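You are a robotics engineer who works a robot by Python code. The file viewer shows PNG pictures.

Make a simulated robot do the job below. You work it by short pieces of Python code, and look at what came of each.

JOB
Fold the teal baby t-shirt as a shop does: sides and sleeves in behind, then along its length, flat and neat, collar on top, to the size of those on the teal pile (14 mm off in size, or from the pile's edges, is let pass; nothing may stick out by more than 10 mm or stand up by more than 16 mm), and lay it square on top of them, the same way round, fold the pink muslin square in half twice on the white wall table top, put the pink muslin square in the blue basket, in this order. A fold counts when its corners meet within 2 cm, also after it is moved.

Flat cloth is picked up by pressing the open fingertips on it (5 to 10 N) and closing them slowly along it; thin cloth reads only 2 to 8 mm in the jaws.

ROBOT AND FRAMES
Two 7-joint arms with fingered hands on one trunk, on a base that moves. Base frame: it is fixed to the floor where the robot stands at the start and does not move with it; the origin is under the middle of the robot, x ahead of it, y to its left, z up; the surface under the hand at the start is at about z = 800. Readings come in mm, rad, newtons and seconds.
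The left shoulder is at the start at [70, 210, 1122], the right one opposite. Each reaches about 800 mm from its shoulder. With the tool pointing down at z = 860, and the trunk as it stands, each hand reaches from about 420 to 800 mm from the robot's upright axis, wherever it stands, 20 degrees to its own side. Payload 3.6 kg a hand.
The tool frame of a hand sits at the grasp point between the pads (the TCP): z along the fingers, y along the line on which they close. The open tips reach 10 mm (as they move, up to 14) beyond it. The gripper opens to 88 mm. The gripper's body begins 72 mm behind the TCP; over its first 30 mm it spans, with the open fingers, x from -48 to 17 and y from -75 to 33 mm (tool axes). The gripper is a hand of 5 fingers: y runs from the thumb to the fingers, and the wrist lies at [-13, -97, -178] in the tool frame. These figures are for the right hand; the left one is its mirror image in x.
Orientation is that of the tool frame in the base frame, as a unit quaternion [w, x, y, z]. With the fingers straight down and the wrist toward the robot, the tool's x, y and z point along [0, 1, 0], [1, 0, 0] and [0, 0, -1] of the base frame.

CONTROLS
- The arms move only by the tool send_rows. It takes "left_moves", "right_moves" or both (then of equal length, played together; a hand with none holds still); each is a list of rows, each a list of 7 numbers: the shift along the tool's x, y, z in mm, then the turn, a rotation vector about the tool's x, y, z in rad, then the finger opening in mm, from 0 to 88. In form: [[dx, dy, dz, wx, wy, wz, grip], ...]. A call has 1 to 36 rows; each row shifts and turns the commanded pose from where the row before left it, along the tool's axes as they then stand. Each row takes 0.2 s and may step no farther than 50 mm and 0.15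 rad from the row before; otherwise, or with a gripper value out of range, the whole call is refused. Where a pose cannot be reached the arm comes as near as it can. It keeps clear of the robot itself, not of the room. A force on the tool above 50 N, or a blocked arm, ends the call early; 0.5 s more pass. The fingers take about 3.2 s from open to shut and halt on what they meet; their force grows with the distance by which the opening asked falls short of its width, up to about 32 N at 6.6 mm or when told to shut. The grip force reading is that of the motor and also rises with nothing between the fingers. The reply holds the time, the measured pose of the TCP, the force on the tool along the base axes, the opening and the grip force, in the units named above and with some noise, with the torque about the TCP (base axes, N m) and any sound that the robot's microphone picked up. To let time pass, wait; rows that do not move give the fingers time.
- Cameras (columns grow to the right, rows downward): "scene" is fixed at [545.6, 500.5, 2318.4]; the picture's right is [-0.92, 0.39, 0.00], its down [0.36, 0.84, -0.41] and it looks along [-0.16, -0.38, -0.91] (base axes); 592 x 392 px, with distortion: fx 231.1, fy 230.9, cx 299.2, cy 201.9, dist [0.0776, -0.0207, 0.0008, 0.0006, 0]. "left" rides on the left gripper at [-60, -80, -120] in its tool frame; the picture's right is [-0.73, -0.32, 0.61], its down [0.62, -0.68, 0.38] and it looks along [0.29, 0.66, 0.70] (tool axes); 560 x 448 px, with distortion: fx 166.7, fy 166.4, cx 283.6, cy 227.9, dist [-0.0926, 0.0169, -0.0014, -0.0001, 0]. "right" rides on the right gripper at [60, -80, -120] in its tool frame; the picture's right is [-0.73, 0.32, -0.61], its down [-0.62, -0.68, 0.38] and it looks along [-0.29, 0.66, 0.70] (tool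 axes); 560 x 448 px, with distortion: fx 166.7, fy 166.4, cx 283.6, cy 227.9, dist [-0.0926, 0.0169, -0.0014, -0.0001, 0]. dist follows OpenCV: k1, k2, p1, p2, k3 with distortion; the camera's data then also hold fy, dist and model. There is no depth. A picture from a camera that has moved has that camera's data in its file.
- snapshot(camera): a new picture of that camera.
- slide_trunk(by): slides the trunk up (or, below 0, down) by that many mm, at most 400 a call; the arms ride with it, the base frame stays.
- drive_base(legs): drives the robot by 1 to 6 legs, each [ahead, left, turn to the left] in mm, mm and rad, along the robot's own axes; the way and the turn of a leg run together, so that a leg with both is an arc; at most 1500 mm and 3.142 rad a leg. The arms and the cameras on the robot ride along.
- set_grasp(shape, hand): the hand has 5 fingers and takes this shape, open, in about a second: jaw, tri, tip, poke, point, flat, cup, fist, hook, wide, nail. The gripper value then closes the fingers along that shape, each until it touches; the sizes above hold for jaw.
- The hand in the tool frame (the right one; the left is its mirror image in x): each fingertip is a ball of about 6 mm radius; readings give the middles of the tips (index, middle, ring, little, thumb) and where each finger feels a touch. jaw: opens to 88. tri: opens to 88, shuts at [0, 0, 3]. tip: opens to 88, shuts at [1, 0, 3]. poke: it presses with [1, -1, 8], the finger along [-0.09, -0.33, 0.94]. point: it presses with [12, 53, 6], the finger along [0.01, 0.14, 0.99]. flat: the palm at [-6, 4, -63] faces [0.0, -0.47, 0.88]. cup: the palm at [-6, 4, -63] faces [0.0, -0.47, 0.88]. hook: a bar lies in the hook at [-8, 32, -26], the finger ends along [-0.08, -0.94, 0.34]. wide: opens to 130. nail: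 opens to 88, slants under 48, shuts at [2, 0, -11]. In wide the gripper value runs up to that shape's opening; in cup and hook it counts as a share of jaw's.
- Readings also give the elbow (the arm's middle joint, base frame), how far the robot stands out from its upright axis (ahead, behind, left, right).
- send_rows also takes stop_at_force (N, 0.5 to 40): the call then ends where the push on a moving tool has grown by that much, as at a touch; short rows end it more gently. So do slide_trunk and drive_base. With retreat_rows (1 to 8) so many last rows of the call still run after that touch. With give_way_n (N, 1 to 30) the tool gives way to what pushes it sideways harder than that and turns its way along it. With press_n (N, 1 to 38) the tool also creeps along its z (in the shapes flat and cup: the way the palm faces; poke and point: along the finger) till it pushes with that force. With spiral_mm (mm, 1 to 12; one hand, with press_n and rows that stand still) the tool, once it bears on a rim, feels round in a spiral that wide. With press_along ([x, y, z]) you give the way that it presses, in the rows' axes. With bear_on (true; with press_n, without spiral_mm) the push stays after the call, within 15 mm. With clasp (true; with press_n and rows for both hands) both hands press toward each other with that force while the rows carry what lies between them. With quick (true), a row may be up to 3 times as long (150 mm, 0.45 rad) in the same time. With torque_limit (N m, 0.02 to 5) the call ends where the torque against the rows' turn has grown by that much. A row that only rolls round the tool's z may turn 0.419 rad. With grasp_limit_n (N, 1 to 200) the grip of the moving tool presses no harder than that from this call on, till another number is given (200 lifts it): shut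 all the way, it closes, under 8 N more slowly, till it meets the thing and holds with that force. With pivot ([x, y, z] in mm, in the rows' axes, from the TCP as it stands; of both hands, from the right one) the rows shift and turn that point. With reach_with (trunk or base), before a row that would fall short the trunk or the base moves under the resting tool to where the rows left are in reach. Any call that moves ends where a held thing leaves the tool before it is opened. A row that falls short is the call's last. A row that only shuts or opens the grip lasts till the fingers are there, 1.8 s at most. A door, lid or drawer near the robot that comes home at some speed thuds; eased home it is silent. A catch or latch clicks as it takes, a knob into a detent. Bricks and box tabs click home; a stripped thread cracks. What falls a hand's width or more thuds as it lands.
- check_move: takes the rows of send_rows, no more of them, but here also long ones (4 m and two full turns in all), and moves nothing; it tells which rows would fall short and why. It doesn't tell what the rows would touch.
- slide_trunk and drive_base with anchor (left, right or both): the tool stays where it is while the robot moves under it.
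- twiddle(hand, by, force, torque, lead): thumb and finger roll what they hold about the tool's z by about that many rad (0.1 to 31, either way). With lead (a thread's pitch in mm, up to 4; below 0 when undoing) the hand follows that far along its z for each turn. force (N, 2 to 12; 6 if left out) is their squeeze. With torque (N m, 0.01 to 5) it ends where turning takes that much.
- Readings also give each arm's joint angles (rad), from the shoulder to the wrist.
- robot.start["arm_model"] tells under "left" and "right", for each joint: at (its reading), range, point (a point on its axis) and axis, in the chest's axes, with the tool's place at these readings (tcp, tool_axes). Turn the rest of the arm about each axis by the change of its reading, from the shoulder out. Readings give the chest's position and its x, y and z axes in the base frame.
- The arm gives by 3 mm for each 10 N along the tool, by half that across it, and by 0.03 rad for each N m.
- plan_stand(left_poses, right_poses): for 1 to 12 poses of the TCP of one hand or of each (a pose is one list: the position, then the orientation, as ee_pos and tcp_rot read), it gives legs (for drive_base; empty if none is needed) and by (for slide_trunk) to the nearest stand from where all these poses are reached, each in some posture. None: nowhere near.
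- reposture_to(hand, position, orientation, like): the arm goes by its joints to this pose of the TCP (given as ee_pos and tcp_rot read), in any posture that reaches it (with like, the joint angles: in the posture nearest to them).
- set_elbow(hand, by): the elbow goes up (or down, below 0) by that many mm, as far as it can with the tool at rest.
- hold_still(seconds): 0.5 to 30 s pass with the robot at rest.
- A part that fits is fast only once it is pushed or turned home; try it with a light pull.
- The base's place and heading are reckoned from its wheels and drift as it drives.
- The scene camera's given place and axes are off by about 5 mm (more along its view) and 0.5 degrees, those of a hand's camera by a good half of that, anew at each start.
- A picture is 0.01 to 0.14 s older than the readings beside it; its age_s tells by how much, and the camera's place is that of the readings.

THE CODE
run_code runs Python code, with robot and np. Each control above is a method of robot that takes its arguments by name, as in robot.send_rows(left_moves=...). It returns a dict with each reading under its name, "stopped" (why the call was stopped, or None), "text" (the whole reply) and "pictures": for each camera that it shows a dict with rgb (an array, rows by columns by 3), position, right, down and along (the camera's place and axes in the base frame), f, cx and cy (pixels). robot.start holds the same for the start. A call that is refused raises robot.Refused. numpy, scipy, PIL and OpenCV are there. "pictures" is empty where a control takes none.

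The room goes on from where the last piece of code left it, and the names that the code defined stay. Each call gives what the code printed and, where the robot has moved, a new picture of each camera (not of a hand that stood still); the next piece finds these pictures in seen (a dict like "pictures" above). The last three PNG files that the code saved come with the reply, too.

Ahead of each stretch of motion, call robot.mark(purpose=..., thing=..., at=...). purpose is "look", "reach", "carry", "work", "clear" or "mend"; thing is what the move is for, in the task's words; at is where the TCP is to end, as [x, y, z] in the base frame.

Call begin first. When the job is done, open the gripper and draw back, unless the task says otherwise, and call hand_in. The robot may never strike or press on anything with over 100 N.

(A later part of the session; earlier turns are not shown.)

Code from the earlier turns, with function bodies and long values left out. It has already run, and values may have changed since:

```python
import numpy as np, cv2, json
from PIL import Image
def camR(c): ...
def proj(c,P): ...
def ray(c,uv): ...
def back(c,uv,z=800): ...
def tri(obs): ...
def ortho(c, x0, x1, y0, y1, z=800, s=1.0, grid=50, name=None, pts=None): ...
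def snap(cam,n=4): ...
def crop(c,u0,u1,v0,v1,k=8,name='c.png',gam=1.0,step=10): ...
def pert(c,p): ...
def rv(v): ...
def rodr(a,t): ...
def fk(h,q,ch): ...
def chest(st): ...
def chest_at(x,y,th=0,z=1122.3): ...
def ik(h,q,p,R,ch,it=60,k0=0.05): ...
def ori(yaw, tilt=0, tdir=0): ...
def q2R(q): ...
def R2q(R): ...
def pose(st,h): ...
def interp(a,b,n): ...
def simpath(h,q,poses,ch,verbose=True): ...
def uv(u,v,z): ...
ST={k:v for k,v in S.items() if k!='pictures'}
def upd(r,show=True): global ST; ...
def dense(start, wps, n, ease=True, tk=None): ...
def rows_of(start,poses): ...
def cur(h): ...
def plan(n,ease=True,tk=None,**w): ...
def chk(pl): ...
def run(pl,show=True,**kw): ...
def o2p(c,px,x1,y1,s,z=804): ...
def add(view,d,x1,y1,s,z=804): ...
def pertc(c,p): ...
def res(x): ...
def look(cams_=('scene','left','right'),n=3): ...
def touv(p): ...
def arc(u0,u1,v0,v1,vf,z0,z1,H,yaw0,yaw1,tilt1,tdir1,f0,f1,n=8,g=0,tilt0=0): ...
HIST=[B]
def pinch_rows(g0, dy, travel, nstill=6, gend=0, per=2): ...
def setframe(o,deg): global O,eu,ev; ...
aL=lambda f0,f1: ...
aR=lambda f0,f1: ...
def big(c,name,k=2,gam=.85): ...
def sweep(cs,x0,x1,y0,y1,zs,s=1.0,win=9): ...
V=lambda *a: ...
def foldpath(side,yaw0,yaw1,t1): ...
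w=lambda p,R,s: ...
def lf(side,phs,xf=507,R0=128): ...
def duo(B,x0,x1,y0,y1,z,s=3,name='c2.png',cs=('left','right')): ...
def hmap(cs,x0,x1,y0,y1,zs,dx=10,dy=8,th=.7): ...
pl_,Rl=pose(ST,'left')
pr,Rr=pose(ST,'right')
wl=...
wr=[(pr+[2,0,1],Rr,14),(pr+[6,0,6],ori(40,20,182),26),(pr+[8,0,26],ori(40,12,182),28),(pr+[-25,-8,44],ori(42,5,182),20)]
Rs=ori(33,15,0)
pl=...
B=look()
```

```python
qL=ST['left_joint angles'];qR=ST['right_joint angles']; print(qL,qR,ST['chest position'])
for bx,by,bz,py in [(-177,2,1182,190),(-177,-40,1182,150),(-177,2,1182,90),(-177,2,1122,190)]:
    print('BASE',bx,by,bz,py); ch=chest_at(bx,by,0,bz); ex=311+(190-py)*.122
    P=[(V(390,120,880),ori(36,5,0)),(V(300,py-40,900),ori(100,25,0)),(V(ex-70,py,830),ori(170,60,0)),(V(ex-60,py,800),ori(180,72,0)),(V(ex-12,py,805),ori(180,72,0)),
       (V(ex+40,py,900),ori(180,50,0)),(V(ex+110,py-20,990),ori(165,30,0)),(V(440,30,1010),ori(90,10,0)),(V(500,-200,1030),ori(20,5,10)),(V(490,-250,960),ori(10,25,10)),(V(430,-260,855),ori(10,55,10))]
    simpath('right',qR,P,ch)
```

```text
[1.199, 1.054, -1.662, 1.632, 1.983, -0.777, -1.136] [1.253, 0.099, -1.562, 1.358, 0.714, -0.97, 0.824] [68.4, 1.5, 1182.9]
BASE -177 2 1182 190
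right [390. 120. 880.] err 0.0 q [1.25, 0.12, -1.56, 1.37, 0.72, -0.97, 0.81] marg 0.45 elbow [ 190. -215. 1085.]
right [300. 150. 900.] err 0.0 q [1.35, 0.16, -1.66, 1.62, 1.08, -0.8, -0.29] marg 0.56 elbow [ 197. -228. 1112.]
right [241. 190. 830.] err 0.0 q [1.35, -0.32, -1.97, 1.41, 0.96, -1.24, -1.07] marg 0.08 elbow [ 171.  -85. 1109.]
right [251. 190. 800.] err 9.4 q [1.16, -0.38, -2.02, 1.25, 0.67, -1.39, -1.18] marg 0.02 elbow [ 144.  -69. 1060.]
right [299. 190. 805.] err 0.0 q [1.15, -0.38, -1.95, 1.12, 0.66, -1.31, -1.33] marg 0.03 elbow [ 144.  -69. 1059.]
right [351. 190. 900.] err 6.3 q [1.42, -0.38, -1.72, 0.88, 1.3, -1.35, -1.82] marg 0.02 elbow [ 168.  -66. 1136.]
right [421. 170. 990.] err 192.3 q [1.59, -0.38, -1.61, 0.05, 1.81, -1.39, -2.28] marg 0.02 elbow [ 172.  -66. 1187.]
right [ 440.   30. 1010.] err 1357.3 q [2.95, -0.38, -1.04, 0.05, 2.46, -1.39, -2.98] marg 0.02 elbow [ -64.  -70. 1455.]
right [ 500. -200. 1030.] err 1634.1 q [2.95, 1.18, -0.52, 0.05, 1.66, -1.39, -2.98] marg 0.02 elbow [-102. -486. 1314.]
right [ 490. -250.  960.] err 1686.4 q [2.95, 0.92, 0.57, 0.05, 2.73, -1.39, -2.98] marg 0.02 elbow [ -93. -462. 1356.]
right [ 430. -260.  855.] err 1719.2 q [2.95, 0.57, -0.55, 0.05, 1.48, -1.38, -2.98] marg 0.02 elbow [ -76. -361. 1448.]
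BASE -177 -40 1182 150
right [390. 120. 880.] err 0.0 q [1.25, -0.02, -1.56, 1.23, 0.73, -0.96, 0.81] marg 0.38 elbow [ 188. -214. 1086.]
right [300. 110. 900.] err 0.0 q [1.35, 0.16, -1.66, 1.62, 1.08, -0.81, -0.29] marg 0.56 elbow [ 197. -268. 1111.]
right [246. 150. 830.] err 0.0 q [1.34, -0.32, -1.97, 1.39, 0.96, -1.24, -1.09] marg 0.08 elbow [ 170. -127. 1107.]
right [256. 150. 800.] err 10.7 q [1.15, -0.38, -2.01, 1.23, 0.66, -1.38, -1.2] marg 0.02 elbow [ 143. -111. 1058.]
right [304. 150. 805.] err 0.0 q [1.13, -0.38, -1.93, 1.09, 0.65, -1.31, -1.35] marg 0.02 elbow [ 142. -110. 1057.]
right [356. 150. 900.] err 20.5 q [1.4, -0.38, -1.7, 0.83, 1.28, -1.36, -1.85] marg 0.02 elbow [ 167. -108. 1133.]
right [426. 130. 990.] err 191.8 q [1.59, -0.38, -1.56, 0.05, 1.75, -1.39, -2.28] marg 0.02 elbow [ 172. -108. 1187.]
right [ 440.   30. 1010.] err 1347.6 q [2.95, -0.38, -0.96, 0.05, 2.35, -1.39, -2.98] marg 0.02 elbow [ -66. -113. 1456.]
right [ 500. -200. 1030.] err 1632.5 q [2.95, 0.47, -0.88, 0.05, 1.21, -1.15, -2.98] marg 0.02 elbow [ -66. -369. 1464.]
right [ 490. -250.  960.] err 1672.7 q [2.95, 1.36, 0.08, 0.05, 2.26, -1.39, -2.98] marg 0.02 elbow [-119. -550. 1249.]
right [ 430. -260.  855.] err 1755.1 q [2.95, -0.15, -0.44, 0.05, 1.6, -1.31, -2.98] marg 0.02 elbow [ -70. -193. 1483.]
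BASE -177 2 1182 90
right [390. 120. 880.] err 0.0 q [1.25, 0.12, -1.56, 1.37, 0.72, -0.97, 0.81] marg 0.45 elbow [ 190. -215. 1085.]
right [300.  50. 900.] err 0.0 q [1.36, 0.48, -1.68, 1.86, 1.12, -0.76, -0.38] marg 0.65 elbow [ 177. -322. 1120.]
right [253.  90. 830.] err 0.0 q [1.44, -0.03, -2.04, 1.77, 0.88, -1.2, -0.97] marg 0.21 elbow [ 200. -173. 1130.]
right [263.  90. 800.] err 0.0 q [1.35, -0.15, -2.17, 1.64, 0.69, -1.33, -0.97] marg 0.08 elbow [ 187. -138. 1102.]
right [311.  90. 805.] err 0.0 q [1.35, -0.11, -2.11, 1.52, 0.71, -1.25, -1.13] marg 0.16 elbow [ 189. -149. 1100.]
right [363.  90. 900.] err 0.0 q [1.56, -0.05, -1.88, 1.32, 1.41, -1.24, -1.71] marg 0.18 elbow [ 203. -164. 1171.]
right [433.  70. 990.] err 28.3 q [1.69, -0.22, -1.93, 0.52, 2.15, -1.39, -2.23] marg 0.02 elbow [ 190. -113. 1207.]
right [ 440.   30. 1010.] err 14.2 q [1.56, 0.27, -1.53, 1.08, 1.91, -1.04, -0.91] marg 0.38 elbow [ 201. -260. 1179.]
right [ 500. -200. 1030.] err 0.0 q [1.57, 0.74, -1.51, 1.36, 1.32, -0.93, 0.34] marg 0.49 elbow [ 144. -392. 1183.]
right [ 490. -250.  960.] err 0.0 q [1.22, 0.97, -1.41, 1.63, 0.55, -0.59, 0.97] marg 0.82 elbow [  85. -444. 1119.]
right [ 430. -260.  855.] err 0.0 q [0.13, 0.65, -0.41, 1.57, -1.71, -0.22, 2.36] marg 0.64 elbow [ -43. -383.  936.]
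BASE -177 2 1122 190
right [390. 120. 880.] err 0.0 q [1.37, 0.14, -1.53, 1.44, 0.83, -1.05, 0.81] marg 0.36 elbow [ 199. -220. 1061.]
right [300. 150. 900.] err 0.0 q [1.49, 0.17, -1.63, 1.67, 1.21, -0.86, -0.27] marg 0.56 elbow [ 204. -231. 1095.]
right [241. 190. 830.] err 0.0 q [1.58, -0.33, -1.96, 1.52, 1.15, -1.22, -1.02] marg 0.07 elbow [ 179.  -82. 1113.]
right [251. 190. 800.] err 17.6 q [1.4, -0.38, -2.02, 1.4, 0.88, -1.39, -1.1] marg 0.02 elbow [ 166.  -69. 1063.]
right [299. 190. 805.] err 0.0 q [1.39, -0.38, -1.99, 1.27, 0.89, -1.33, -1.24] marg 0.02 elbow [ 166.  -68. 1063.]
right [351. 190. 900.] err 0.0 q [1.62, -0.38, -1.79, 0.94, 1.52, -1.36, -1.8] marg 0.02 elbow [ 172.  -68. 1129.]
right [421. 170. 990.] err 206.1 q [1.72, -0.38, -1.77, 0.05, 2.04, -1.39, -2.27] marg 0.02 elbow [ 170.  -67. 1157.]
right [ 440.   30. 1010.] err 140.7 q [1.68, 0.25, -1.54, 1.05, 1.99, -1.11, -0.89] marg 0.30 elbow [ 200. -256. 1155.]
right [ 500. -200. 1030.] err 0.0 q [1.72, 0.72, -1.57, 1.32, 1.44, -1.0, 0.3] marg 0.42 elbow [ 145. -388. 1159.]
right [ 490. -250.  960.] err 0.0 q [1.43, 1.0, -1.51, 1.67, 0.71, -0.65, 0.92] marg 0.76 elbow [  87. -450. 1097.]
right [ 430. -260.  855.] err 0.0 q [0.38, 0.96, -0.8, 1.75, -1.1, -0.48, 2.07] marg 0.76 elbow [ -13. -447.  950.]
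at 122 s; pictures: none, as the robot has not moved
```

```python
for bx,by,bz,py in [(-177,2,1182,190),(-177,2,1122,190),(-177,2,1122,100),(-177,2,1182,100)]:
    print('BASE',bx,by,bz,py); ch=chest_at(bx,by,0,bz); ex=311+(190-py)*.122
    P=[(V(390,120,880),ori(36,5,0)),(V(300,py-40,880),ori(10,30,0)),(V(ex-70,py,820),ori(0,65,0)),(V(ex-12,py,812),ori(0,65,0)),
       (V(ex+40,py,900),ori(0,40,0)),(V(ex+100,py-20,980),ori(10,10,0)),(V(420,0,1000),ori(70,0,0)),(V(430,-130,1010),ori(130,15,10)),(V(450,-230,1010),ori(175,38,10)),(V(455,-255,940),ori(190,55,10)),(V(430,-260,855),ori(190,75,10)),(V(370,-270,850),ori(190,78,10))]
    simpath('right',qR,P,ch)
```

```text
BASE -177 2 1182 190
right [390. 120. 880.] err 0.0 q [1.25, 0.12, -1.56, 1.37, 0.72, -0.97, 0.81] marg 0.45 elbow [ 190. -215. 1085.]
right [300. 150. 880.] err 28.8 q [0.57, -0.06, -1.29, 1.66, -0.55, -1.39, 1.11] marg 0.02 elbow [  69. -160.  930.]
right [241. 190. 820.] err 0.0 q [0.16, -0.32, -1.25, 0.98, -1.81, -1.32, 1.88] marg 0.08 elbow [-49. -84. 904.]
right [299. 190. 812.] err 11.2 q [0.3, -0.38, -1.19, 0.75, -1.77, -1.27, 2.01] marg 0.02 elbow [-10. -68. 923.]
right [351. 190. 900.] err 0.0 q [0.37, -0.38, -0.97, 1.3, -1.08, -1.13, 1.18] marg 0.02 elbow [ 13. -71. 931.]
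right [411. 170. 980.] err 27.3 q [0.89, -0.38, -0.76, 1.21, -0.15, -1.39, 0.67] marg 0.02 elbow [ 127.  -74. 1024.]
right [ 420.    0. 1000.] err 25.2 q [1.36, 0.37, -1.24, 1.29, 1.55, -1.16, -0.39] marg 0.26 elbow [ 189. -294. 1131.]
right [ 430. -130. 1010.] err 11.9 q [1.71, 0.45, -1.81, 0.96, 2.33, -1.39, -1.92] marg 0.02 elbow [ 184. -316. 1214.]
right [ 450. -230. 1010.] err 9.9 q [1.81, 0.64, -1.91, 1.22, 1.96, -1.37, -2.6] marg 0.04 elbow [ 154. -370. 1235.]
right [ 455. -255.  940.] err 0.0 q [1.66, 0.82, -1.9, 1.52, 1.47, -1.04, -2.57] marg 0.37 elbow [ 127. -414. 1193.]
right [ 430. -260.  855.] err 0.0 q [1.31, 0.97, -1.82, 1.72, 0.7, -0.68, -2.09] marg 0.73 elbow [  85. -445. 1124.]
right [ 370. -270.  850.] err 0.0 q [1.14, 1.14, -1.74, 1.95, 0.43, -0.71, -1.93] marg 0.56 elbow [  36. -474. 1113.]
BASE -177 2 1122 190
right [390. 120. 880.] err 0.0 q [1.37, 0.14, -1.53, 1.44, 0.83, -1.05, 0.81] marg 0.36 elbow [ 199. -220. 1061.]
right [300. 150. 880.] err 24.7 q [1.9, -0.35, -2.25, 1.77, 0.67, -1.39, 2.3] marg 0.02 elbow [ 170.  -82. 1195.]
right [241. 190. 820.] err 310.3 q [1.44, -0.38, -2.55, 1.49, 0.58, -1.39, 2.83] marg 0.02 elbow [ 171.  -78. 1063.]
right [299. 190. 812.] err 265.5 q [1.22, -0.38, -2.48, 1.29, 0.05, -1.39, 2.38] marg 0.02 elbow [ 151.  -76. 1005.]
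right [351. 190. 900.] err 201.6 q [1.78, -0.38, -2.26, 1.44, 0.62, -1.39, 2.3] marg 0.02 elbow [ 172.  -72. 1161.]
right [411. 170. 980.] err 1.0 q [1.81, -0.16, -1.83, 1.22, 1.07, -1.15, 1.4] marg 0.24 elbow [ 189. -131. 1185.]
right [ 420.    0. 1000.] err 0.0 q [1.62, 0.39, -1.47, 1.27, 1.81, -1.1, -0.39] marg 0.32 elbow [ 192. -299. 1140.]
right [ 430. -130. 1010.] err 30.3 q [1.89, 0.4, -2.01, 0.92, 2.55, -1.39, -1.95] marg 0.02 elbow [ 179. -304. 1202.]
right [ 450. -230. 1010.] err 29.6 q [2.01, 0.59, -2.1, 1.17, 2.15, -1.39, -2.66] marg 0.02 elbow [ 148. -356. 1224.]
right [ 455. -255.  940.] err 0.0 q [1.83, 0.82, -1.96, 1.54, 1.59, -1.11, -2.59] marg 0.30 elbow [ 121. -414. 1170.]
right [ 430. -260.  855.] err 0.0 q [1.49, 1.03, -1.88, 1.83, 0.85, -0.76, -2.15] marg 0.66 elbow [  79. -455. 1098.]
right [ 370. -270.  850.] err 0.0 q [1.35, 1.21, -1.79, 2.07, 0.61, -0.79, -2.02] marg 0.45 elbow [  29. -484. 1085.]
BASE -177 2 1122 100
right [390. 120. 880.] err 0.0 q [1.37, 0.14, -1.53, 1.44, 0.83, -1.05, 0.81] marg 0.36 elbow [ 199. -220. 1061.]
right [300.  60. 880.] err 52.4 q [1.86, -0.05, -2.27, 2.06, 0.46, -1.39, 2.3] marg 0.02 elbow [ 196. -171. 1191.]
right [252. 100. 820.] err 264.6 q [1.63, -0.38, -2.55, 1.79, 0.67, -1.39, 2.98] marg 0.02 elbow [ 177.  -78. 1114.]
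right [310. 100. 812.] err 239.1 q [1.52, -0.38, -2.55, 1.62, 0.41, -1.39, 2.81] marg 0.02 elbow [ 175.  -78. 1085.]
right [362. 100. 900.] err 145.0 q [2.0, -0.38, -2.46, 1.74, 0.68, -1.39, 2.6] marg 0.02 elbow [ 160.  -76. 1218.]
right [422.  80. 980.] err 0.0 q [1.91, 0.1, -1.95, 1.5, 1.08, -1.05, 1.46] marg 0.36 elbow [ 192. -211. 1215.]
right [ 420.    0. 1000.] err 0.0 q [1.63, 0.4, -1.49, 1.27, 1.83, -1.08, -0.39] marg 0.33 elbow [ 191. -299. 1143.]
right [ 430. -130. 1010.] err 30.3 q [1.89, 0.4, -2.01, 0.92, 2.55, -1.39, -1.95] marg 0.02 elbow [ 179. -304. 1202.]
right [ 450. -230. 1010.] err 29.6 q [2.01, 0.59, -2.1, 1.17, 2.15, -1.39, -2.66] marg 0.02 elbow [ 148. -356. 1224.]
right [ 455. -255.  940.] err 0.0 q [1.83, 0.82, -1.96, 1.54, 1.59, -1.11, -2.59] marg 0.30 elbow [ 121. -414. 1170.]
right [ 430. -260.  855.] err 0.0 q [1.49, 1.03, -1.88, 1.83, 0.85, -0.76, -2.15] marg 0.66 elbow [  79. -455. 1098.]
right [ 370. -270.  850.] err 0.0 q [1.35, 1.21, -1.79, 2.07, 0.61, -0.79, -2.02] marg 0.45 elbow [  29. -484. 1085.]
BASE -177 2 1182 100
right [390. 120. 880.] err 0.0 q [1.25, 0.12, -1.56, 1.37, 0.72, -0.97, 0.81] marg 0.45 elbow [ 190. -215. 1085.]
right [300.  60. 880.] err 22.1 q [0.55, 0.22, -1.26, 1.94, -0.48, -1.39, 1.09] marg 0.02 elbow [  65. -248.  927.]
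right [252. 100. 820.] err 0.0 q [0.08, -0.03, -1.17, 1.37, -1.79, -1.2, 1.81] marg 0.21 elbow [ -66. -172.  878.]
right [310. 100. 812.] err 0.0 q [0.18, -0.09, -1.08, 1.2, -1.79, -1.13, 1.91] marg 0.29 elbow [ -33. -154.  886.]
right [362. 100. 900.] err 0.0 q [0.24, -0.2, -0.82, 1.62, -0.99, -1.03, 0.97] marg 0.20 elbow [ -13. -125.  899.]
right [422.  80. 980.] err 36.8 q [0.67, -0.38, -0.44, 1.49, -0.3, -1.39, 0.29] marg 0.02 elbow [ 93. -83. 979.]
right [ 420.    0. 1000.] err 52.7 q [1.33, 0.36, -1.18, 1.29, 1.51, -1.19, -0.4] marg 0.22 elbow [ 188. -291. 1123.]
right [ 430. -130. 1010.] err 11.9 q [1.71, 0.45, -1.81, 0.96, 2.33, -1.39, -1.92] marg 0.02 elbow [ 184. -316. 1214.]
right [ 450. -230. 1010.] err 9.9 q [1.81, 0.64, -1.91, 1.22, 1.96, -1.37, -2.6] marg 0.04 elbow [ 154. -370. 1235.]
right [ 455. -255.  940.] err 0.0 q [1.66, 0.82, -1.9, 1.52, 1.47, -1.04, -2.57] marg 0.37 elbow [ 127. -414. 1193.]
right [ 430. -260.  855.] err 0.0 q [1.31, 0.97, -1.82, 1.72, 0.7, -0.68, -2.09] marg 0.73 elbow [  85. -445. 1124.]
right [ 370. -270.  850.] err 0.0 q [1.14, 1.14, -1.74, 1.95, 0.43, -0.71, -1.93] marg 0.56 elbow [  36. -474. 1113.]
at 122 s; pictures: none, as the robot has not moved
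```

```python
robot.mark(purpose='reach',thing='teal baby t-shirt',at=[570,205,820])
pl_,Rl=pose(ST,'left')
r=run(plan(10,left=[(pl_+[0,0,22],Rl,18),(V(575,225,885),ori(-62),30)]))
B=look(); HIST.append(B)
big(B['right'],'c1.png');big(B['left'],'c3.png')
duo(B,470,720,80,290,822,s=2.8,cs=('left','right','scene'))
hmap([B['left'],B['right']],500,690,105,273,list(range(798,860)))
```

```text
t 124.1 stopped None
  left [574.6, 224.9, 882.4] F [-0.8, -0.1, -0.1] open 29.9 ff 0.1 elbow [301.0, 467.0, 1142.0]
  right [630.1, 124.3, 880.4] F [0.0, 0.3, 0.6] open 6.1 ff 0.1 elbow [428.0, -212.0, 1087.0]
  err left [-0.4 -0.1 -2.6] deg 0.5
     273  265  257  249  241  233  225  217  209  201  193  185  177  169  161  153  145  137  129  121  113
690    .    .    .    .    .    .    .   45    .    .    .    .    .    .    .    .    .    .    .    .    .
680    .    .    .    .    .    .    .    .    4    .    .    .   13    .    .    .    .    .    .    .    .
670    .    .    .    .    .    .    .    .    .    .    .    .    .    .    .    .    .    .    .    .    .
660    .    .    .    .    .    .    .    .    .    .    .    .    .    .    .    .    .    .    .    .    .
650    .    .    .   12    .    .    .    .    .    .    .    .    .    .    .    .    .    .    .    .    .
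640    .    .    .    .    .    .    .    .    .    .    .    .    .    .    .    .    .    .    .    .    .
630   19    .    .    .    .    .    .   42    .    .    .    .    .    .    .    .    .    .    .    .    .
620   18   28    .    .    .    .    .    .    .    .    .    .    .    .    .    .   25   28    .    .    .
610   18    .    .    .    .    .    .    .    .    .   17   18   18    .    .   26   26   28    .    .    .
600   36   18    .    .    .    .    .   30    .    .   20   21   22    .   27   27   27   31    .    .    .
590   14   16    .    .    .    .    .    .    .   20   20   22   24   25   28   28   29   33   33    .    .
580   13   13    .    .    .    .    .    .    .   19   20   22   25   28   29   28    .   32    .    .    .
570   13   13    .    .    .    .    .    .   17   19   20   20   23   28    .    .    .   32    .    .    .
560   13   14   15    .    .    .    .    .    .   18   20   20   24    .    .    .    .   30   29   29    .
550   14   15    .    .    .   32    .   14   15    .   20   20   24    .    .    .    .   29   28   28   28
540   13   14    .    .    .    .    .    .    .    .   23   23    .    .    .    .    .    .   27   27   27
530   12   13    .    .    .   31    .   23   24   23   24   25   25    .    .    .    .   28   25   24   24
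520   15   16   16    .    .    .   22   23   25   25   25   25   25   25   46   47   36   24   20   20    .
510   17    .    .   -2    .    .    .   19    .    .    .   37   11   11   40   35   35    .    .    .   -2
at 124 s; pictures: scene, left, c1.png, c3.png, c2.png
```

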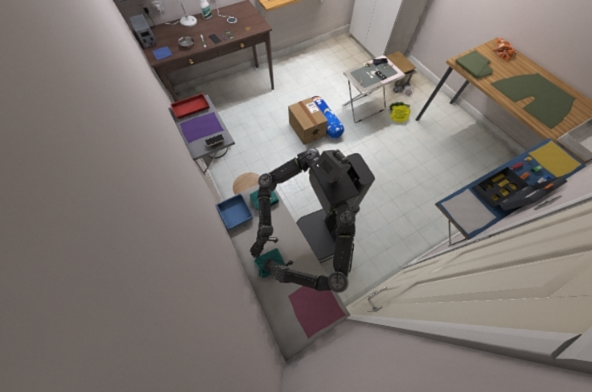

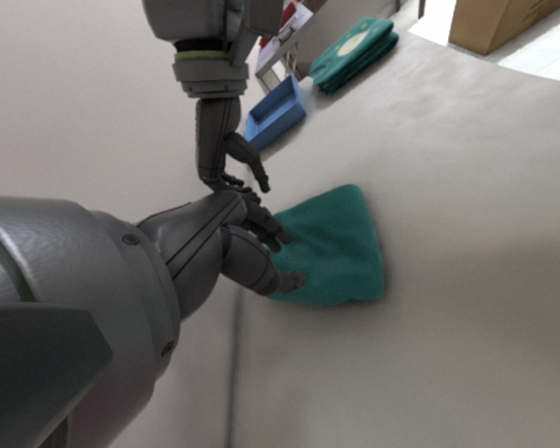

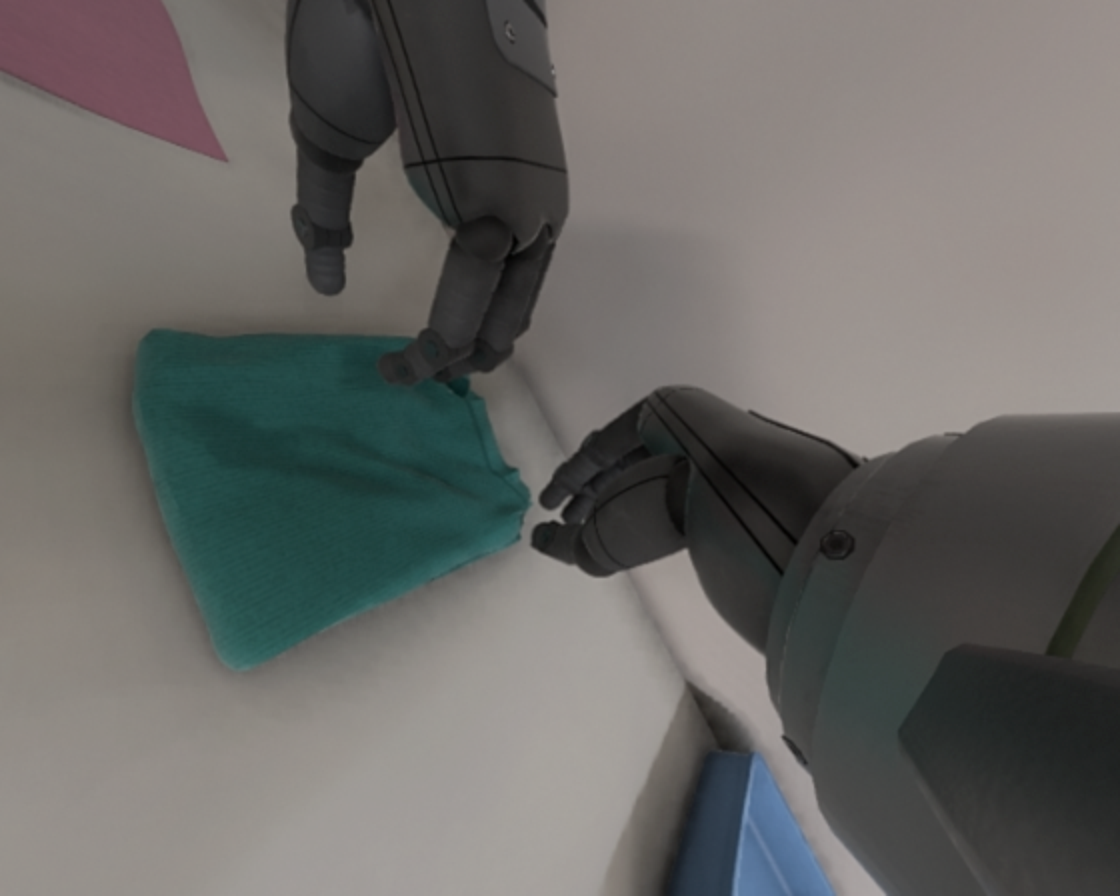

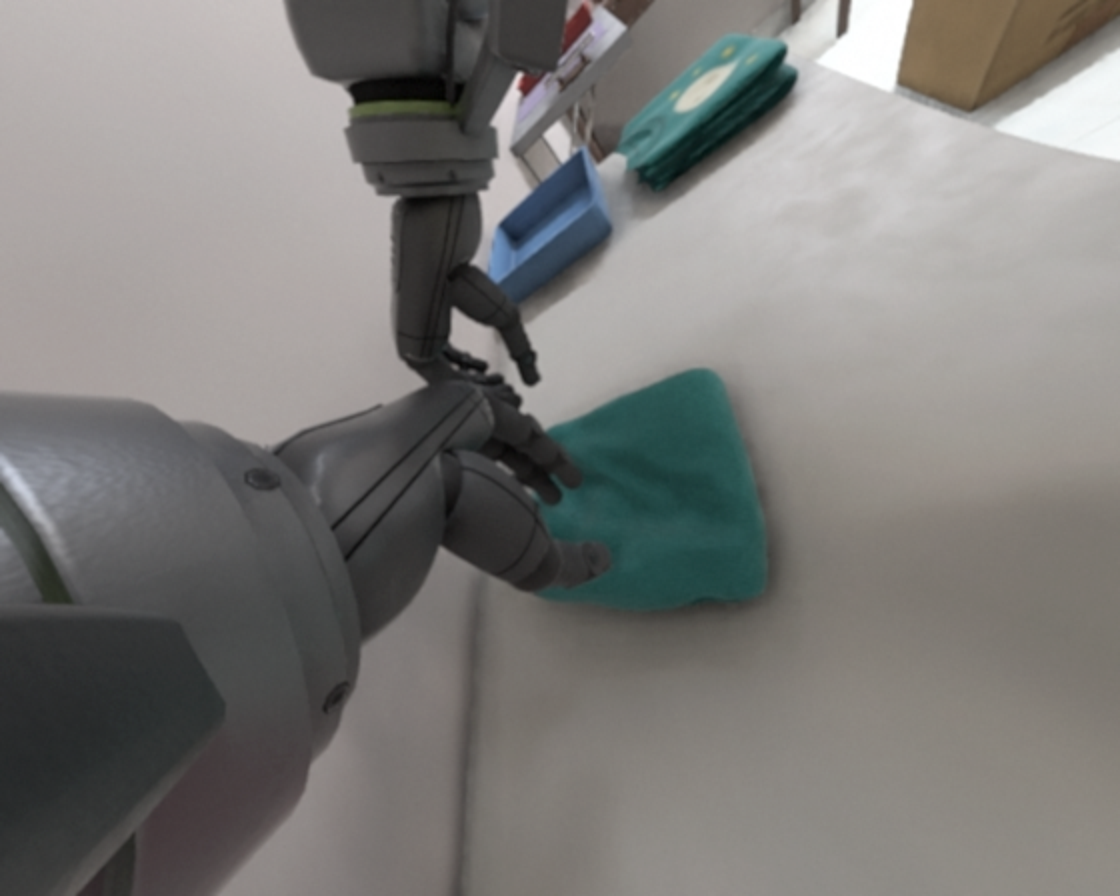

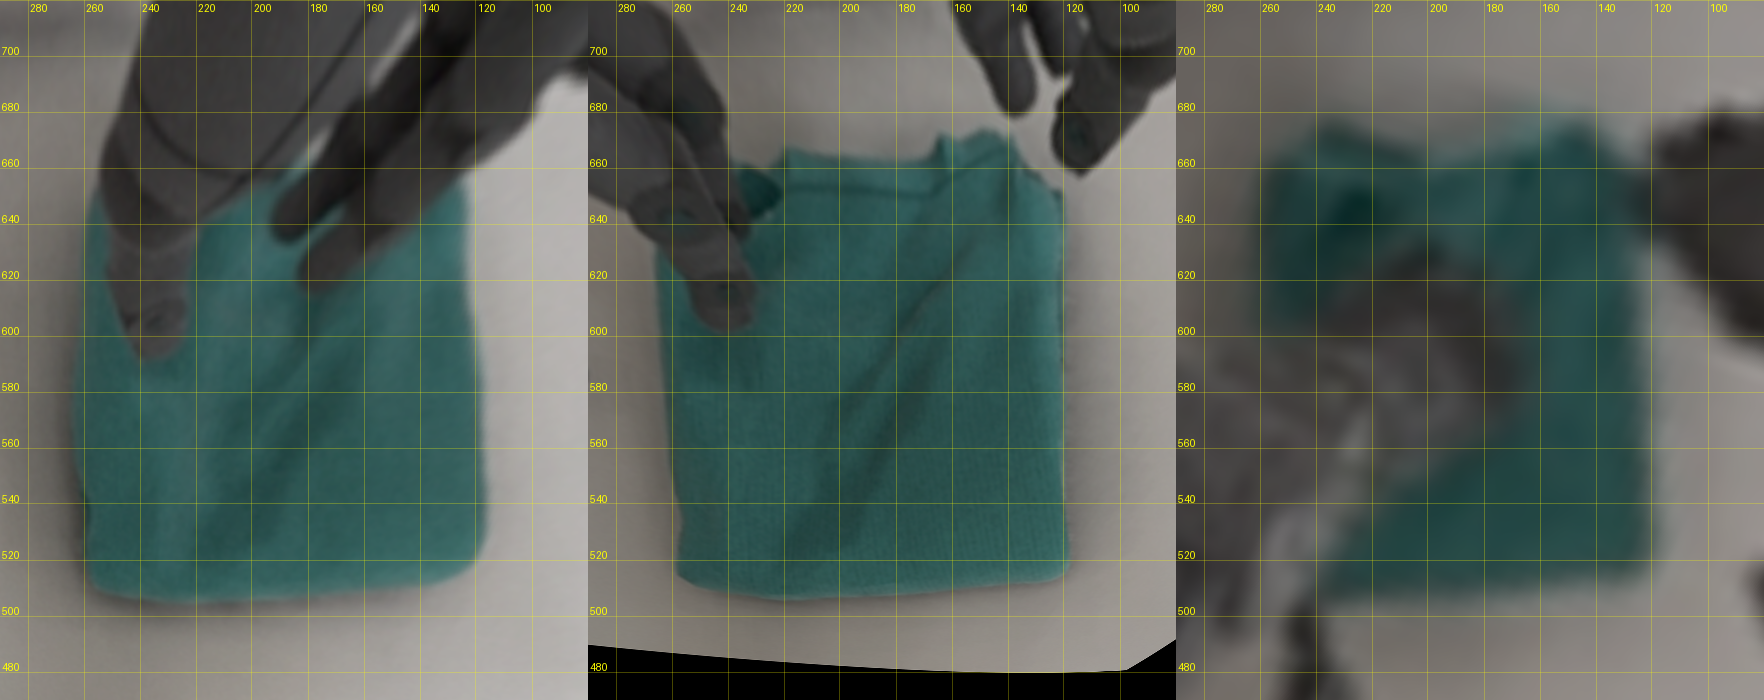

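```python
robot.mark(purpose='work',thing='teal baby t-shirt',at=[558,190,819])
pl=plan(16,left=[(V(630,275,895),ori(-80,10,-90),30),(V(655,285,890),ori(-88,15,-90),30)],right=[(V(590,165,872),ori(75),70),(V(572,188,850),ori(90),80)],tk=[0,1,1.6])
for h in pl:
    p,R,g=pl[h][-1]
    pl[h]+= [(p+[0,0,-dz*(h=='right')],R,g) for dz in (8,16,23,28,30)]
chk(pl)
r=run(pl)
r=upd(robot.send_rows(right_moves=[[0,0,0,0,0,0,80]]*4+[[2,0,0,0,0,0,80]]*7+[[0,0,0,0,0,0,80]],press_n=5,bear_on=True)); print(r.get('right_mean force'))
B=look(); HIST.append(B)
big(B['left'],'c3.png')
duo(B,470,720,80,290,818,s=2.8,cs=('left','right','scene'))
```

```text
left_moves max step 12.0 rot 0.063
right_moves max step 9.7 rot 0.119
every row is in reach
left fingertips at the last pose, as now bent (base frame): [[651.0, 264.0, 893.0], [665.0, 265.0, 893.0], [679.0, 266.0, 896.0], [692.0, 268.0, 905.0], [654.0, 306.0, 882.0]]
right fingertips at the last pose, as now bent (base frame): [[567.0, 197.0, 816.0], [581.0, 197.0, 817.0], [595.0, 198.0, 820.0], [608.0, 199.0, 830.0], [572.0, 178.0, 817.0]]
t 129.7 stopped None
  left [654.9, 286.0, 890.4] F [0.0, -0.5, -0.9] open 29.9 ff 0.0 elbow [383.0, 384.0, 1122.0]
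  right [572.6, 188.1, 820.4] F [-0.2, -0.3, 3.0] open 76.8 ff 0.1 elbow [408.0, -138.0, 1058.0]
  err left [-0.1  1.   0.4] deg 0.2
  err right [0.6 0.1 0.4] deg 0.4
t 132.3 stopped None
  left [655.1, 285.5, 890.1] F [0.1, -0.8, -0.7] open 29.9 ff 0.1 elbow [383.0, 383.0, 1122.0]
  right [559.4, 188.5, 819.4] F [2.0, -0.2, 4.3] open 75.1 ff 0.1 elbow [409.0, -149.0, 1054.0]
None
at 132 s; pictures: scene, right, left, c3.png, c2.png
```

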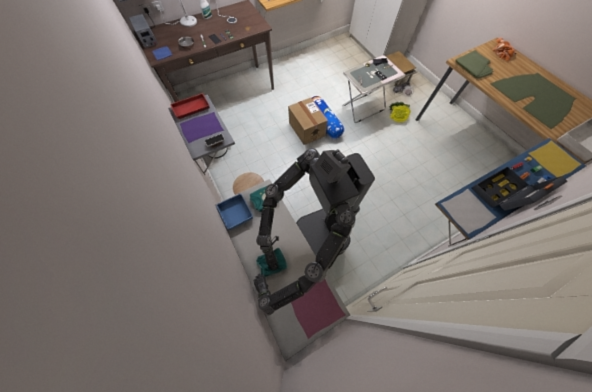

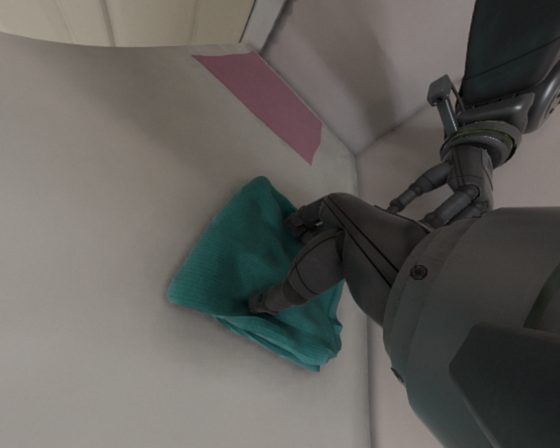

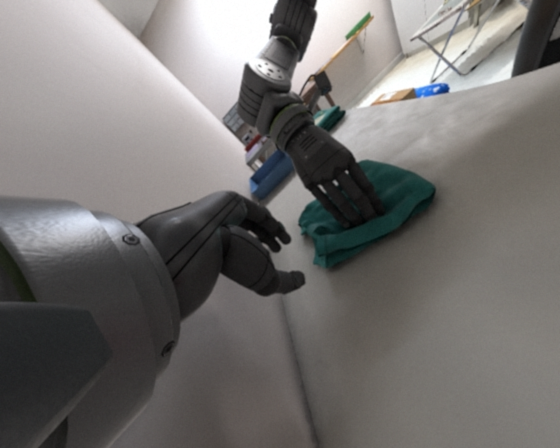

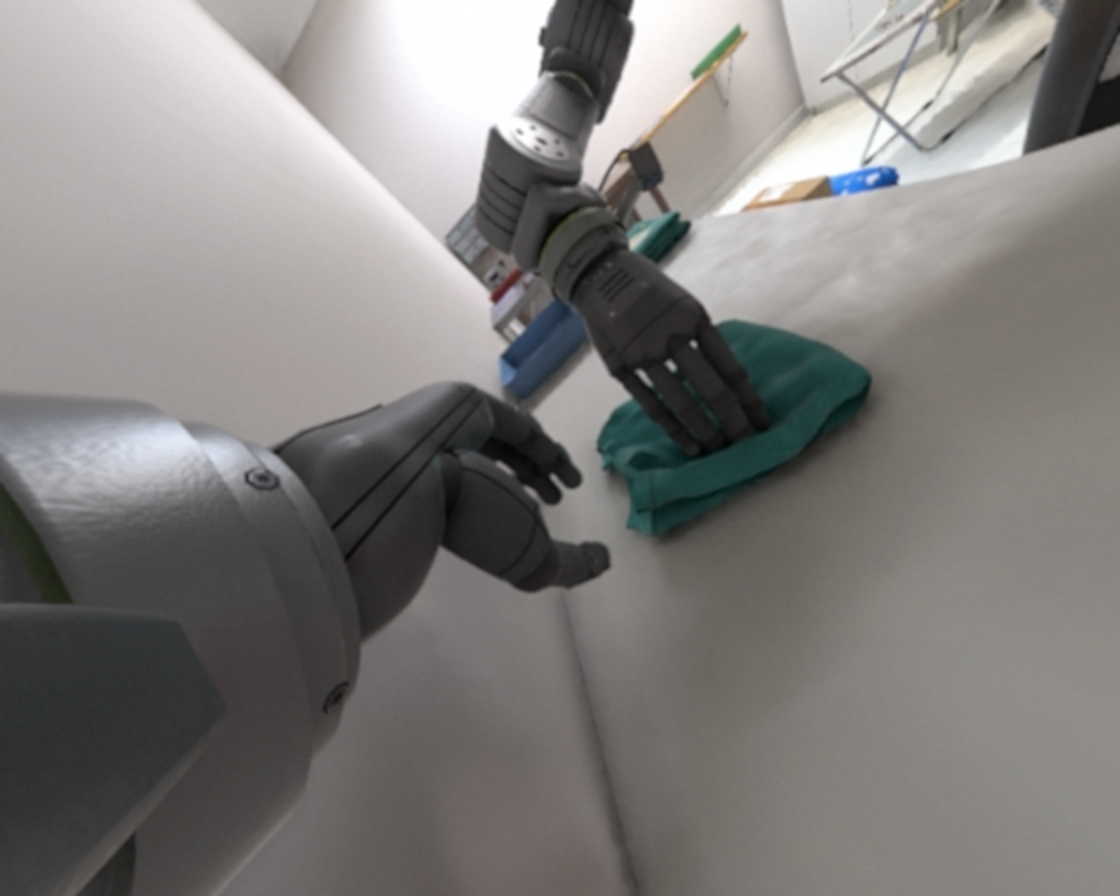

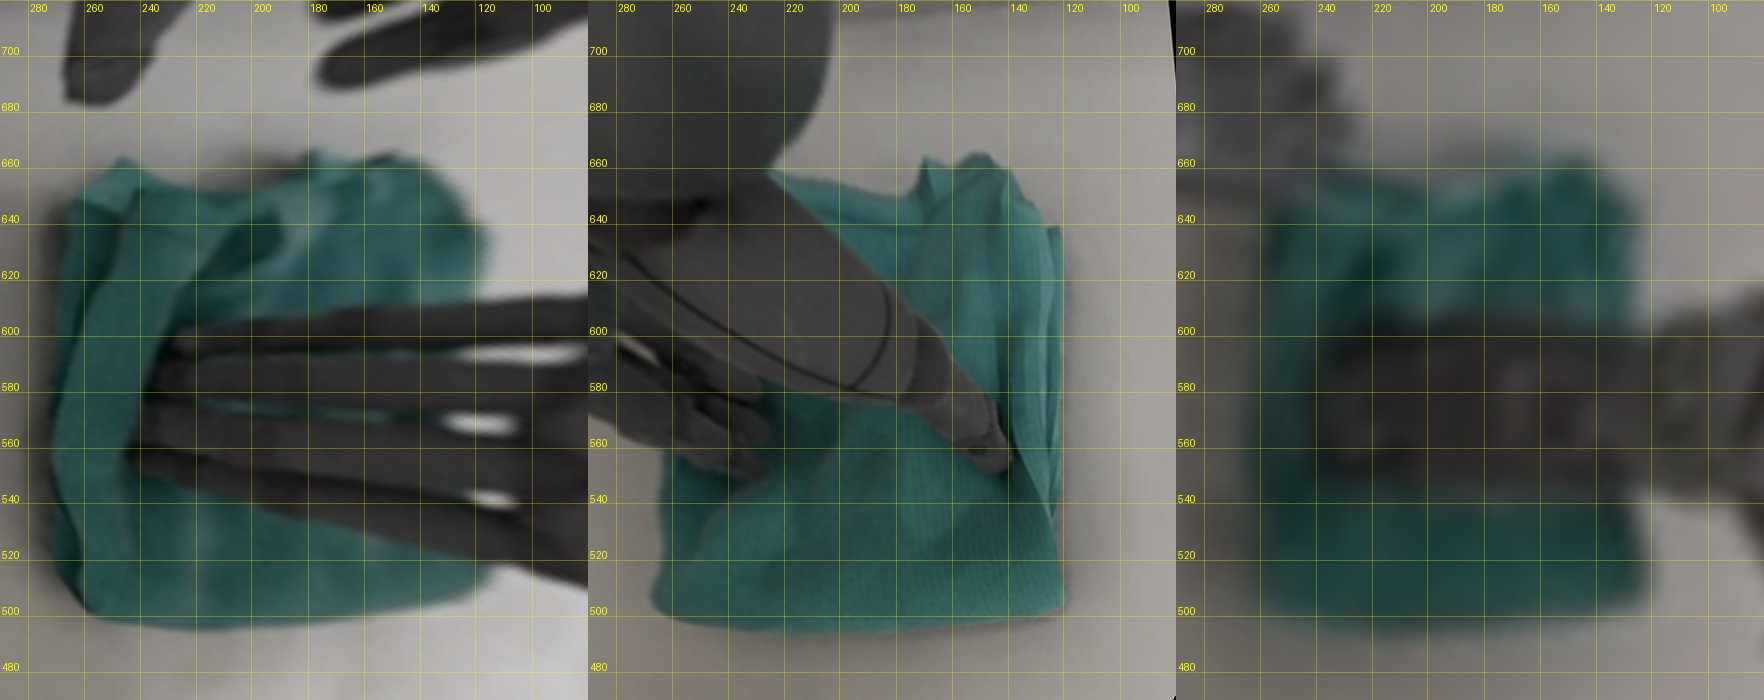

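```python
robot.mark(purpose='work',thing='teal baby t-shirt collar',at=[643,193,813])
Rp=ori(-68,10,180)
pl=plan(18,left=[(V(672,215,865),Rp,12),(V(670,194,830),Rp,10),(V(666,193,815.5),Rp,10),(V(643,193,814.5),Rp,10)],tk=[0,1.2,2,2.6,3.6]); chk(pl)
r=run(pl)
r=upd(robot.send_rows(left_moves=[[0,0,0,0,0,0,10]]*6,press_n=8,bear_on=True))
print(r['left_fingertips'])
B=look(); HIST.append(B)
crop(B['left'],200,400,150,350,5,'c1.png',0.7,step=20);crop(B['right'],220,420,200,400,5,'c3.png',0.6,step=20)
```

```text
left_moves max step 19.7 rot 0.120
every row is in reach
left fingertips at the last pose, as now bent (base frame): [[646.0, 172.0, 811.0], [658.0, 177.0, 809.0], [672.0, 182.0, 809.0], [686.0, 186.0, 817.0], [634.0, 214.0, 813.0]]
t 137.3 stopped None
  left [643.2, 192.5, 814.3] F [0.3, -0.6, -0.3] open 10.9 ff 0.0 elbow [394.0, 366.0, 1119.0]
  right [559.2, 188.4, 819.2] F [1.4, 0.5, 4.9] open 73.1 ff 0.1 elbow [408.0, -149.0, 1054.0]
  err left [ 0.2 -0.5 -0.2] deg 0.2
t 139.3 stopped None
  left [642.4, 192.5, 811.6] F [0.2, -1.3, 9.2] open 10.2 ff 0.1 elbow [393.0, 366.0, 1116.0]
  right [557.9, 188.2, 819.3] F [1.3, 0.5, 4.6] open 73.4 ff 0.1 elbow [408.0, -149.0, 1054.0]
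[[-5.2, 11.2, 3.7], [8.2, 8.8, 1.5], [22.5, 12.0, -0.3], [35.5, 13.5, -10.2], [-1.2, -11.9, 2.3]]
at 140 s; pictures: scene, left, c1.png, c3.png
```

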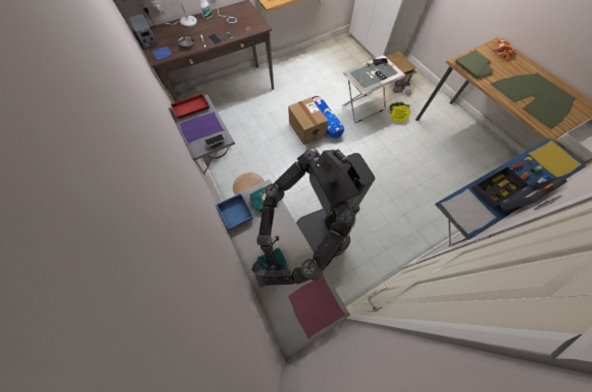

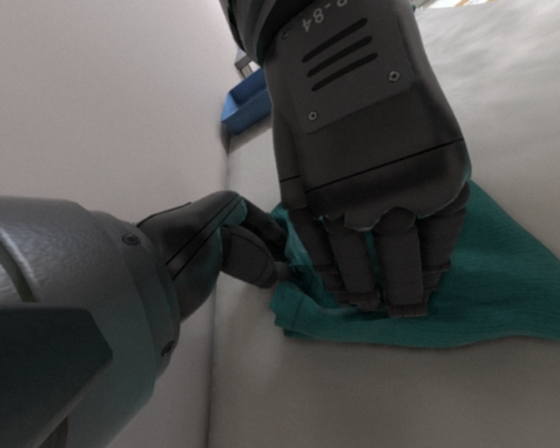

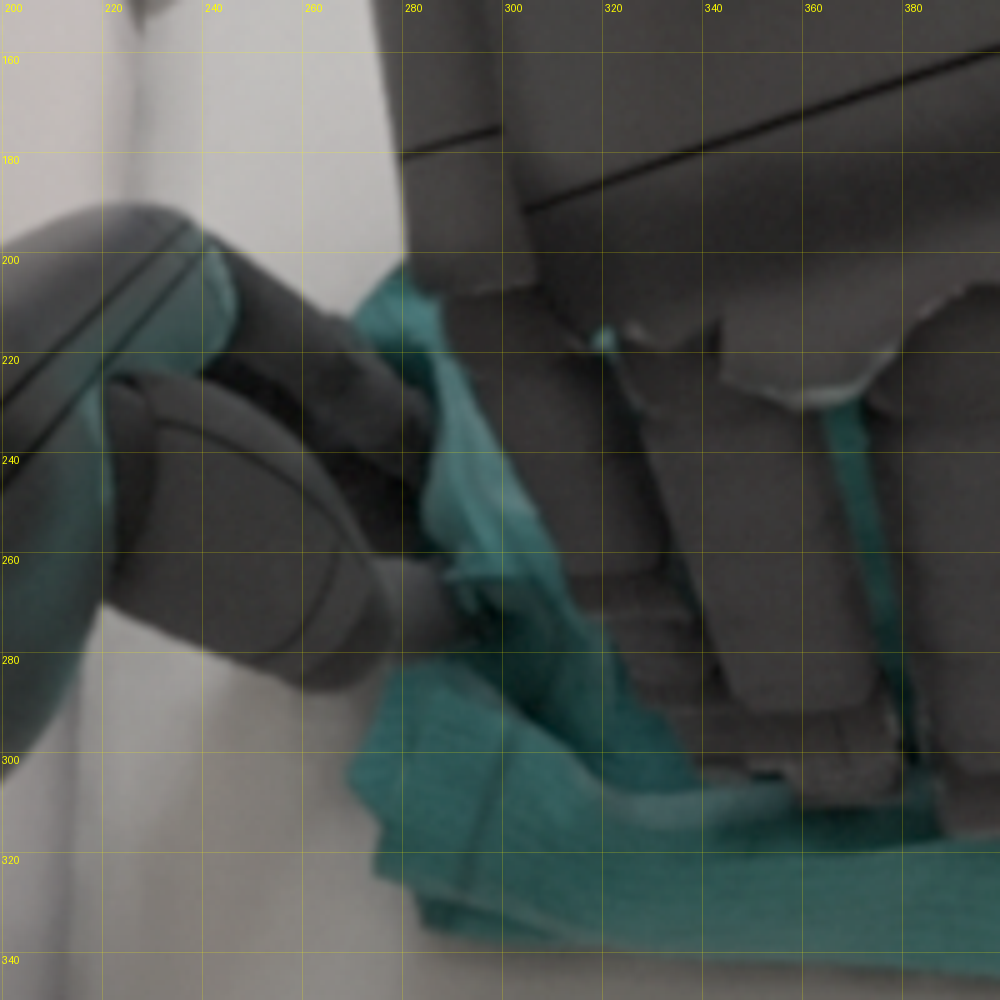

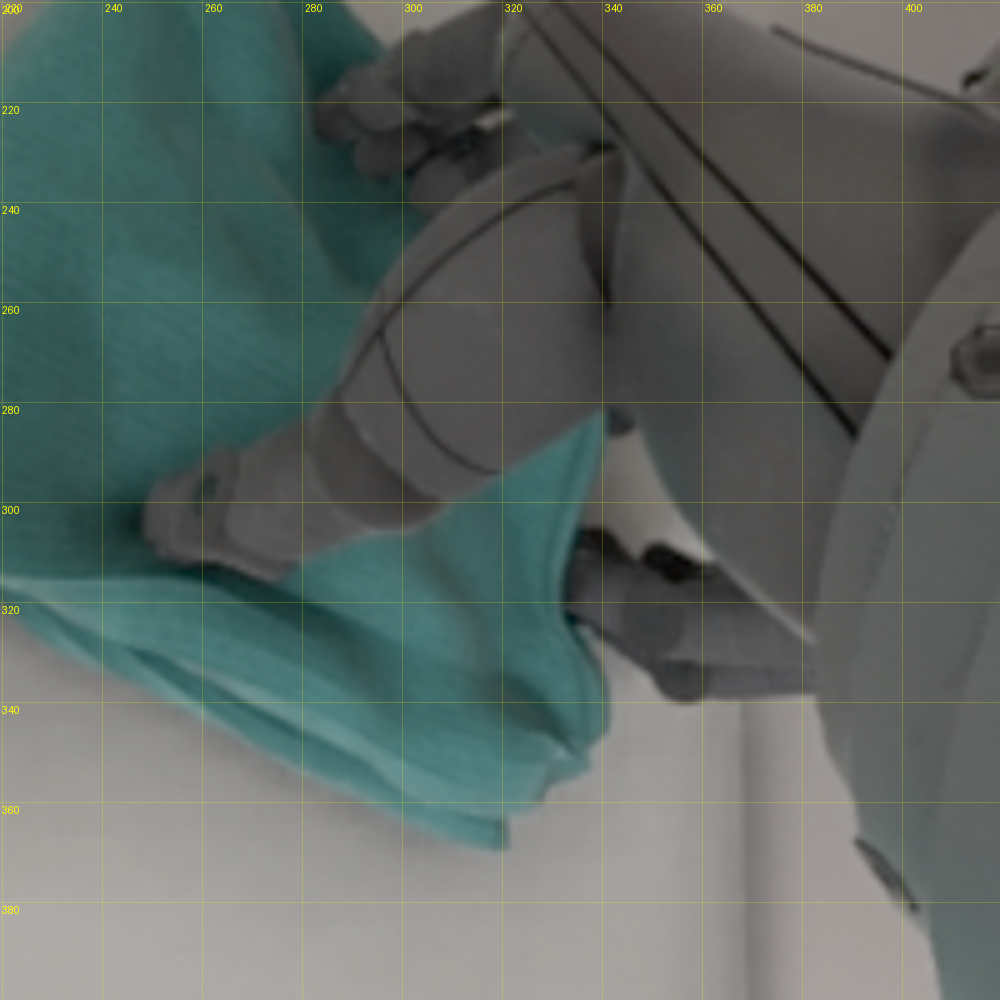

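```python
r=upd(robot.send_rows(right_moves=[[0,0,0,0,0,0,80]]*2+[[2,0,0,0,0,0,80]]*8+[[0,0,0,0,0,0,80]],press_n=3,bear_on=True))
B=look(); HIST.append(B)
crop(B['left'],200,400,150,350,5,'c1.png',0.7,step=20);crop(B['right'],150,420,160,400,4,'c3.png',0.6,step=20)
duo(B,470,720,80,290,818,s=2.8,cs=('left','right','scene'))
```

```text
t 142.8 stopped None
  left [642.7, 193.2, 812.9] F [-1.0, 1.3, 8.4] open 10.5 ff 0.1 elbow [393.0, 366.0, 1117.0]
  right [542.0, 187.5, 820.1] F [1.5, -0.5, 3.0] open 71.4 ff 0.1 elbow [410.0, -161.0, 1051.0]
at 144 s; pictures: scene, right, c1.png, c3.png, c2.png
```

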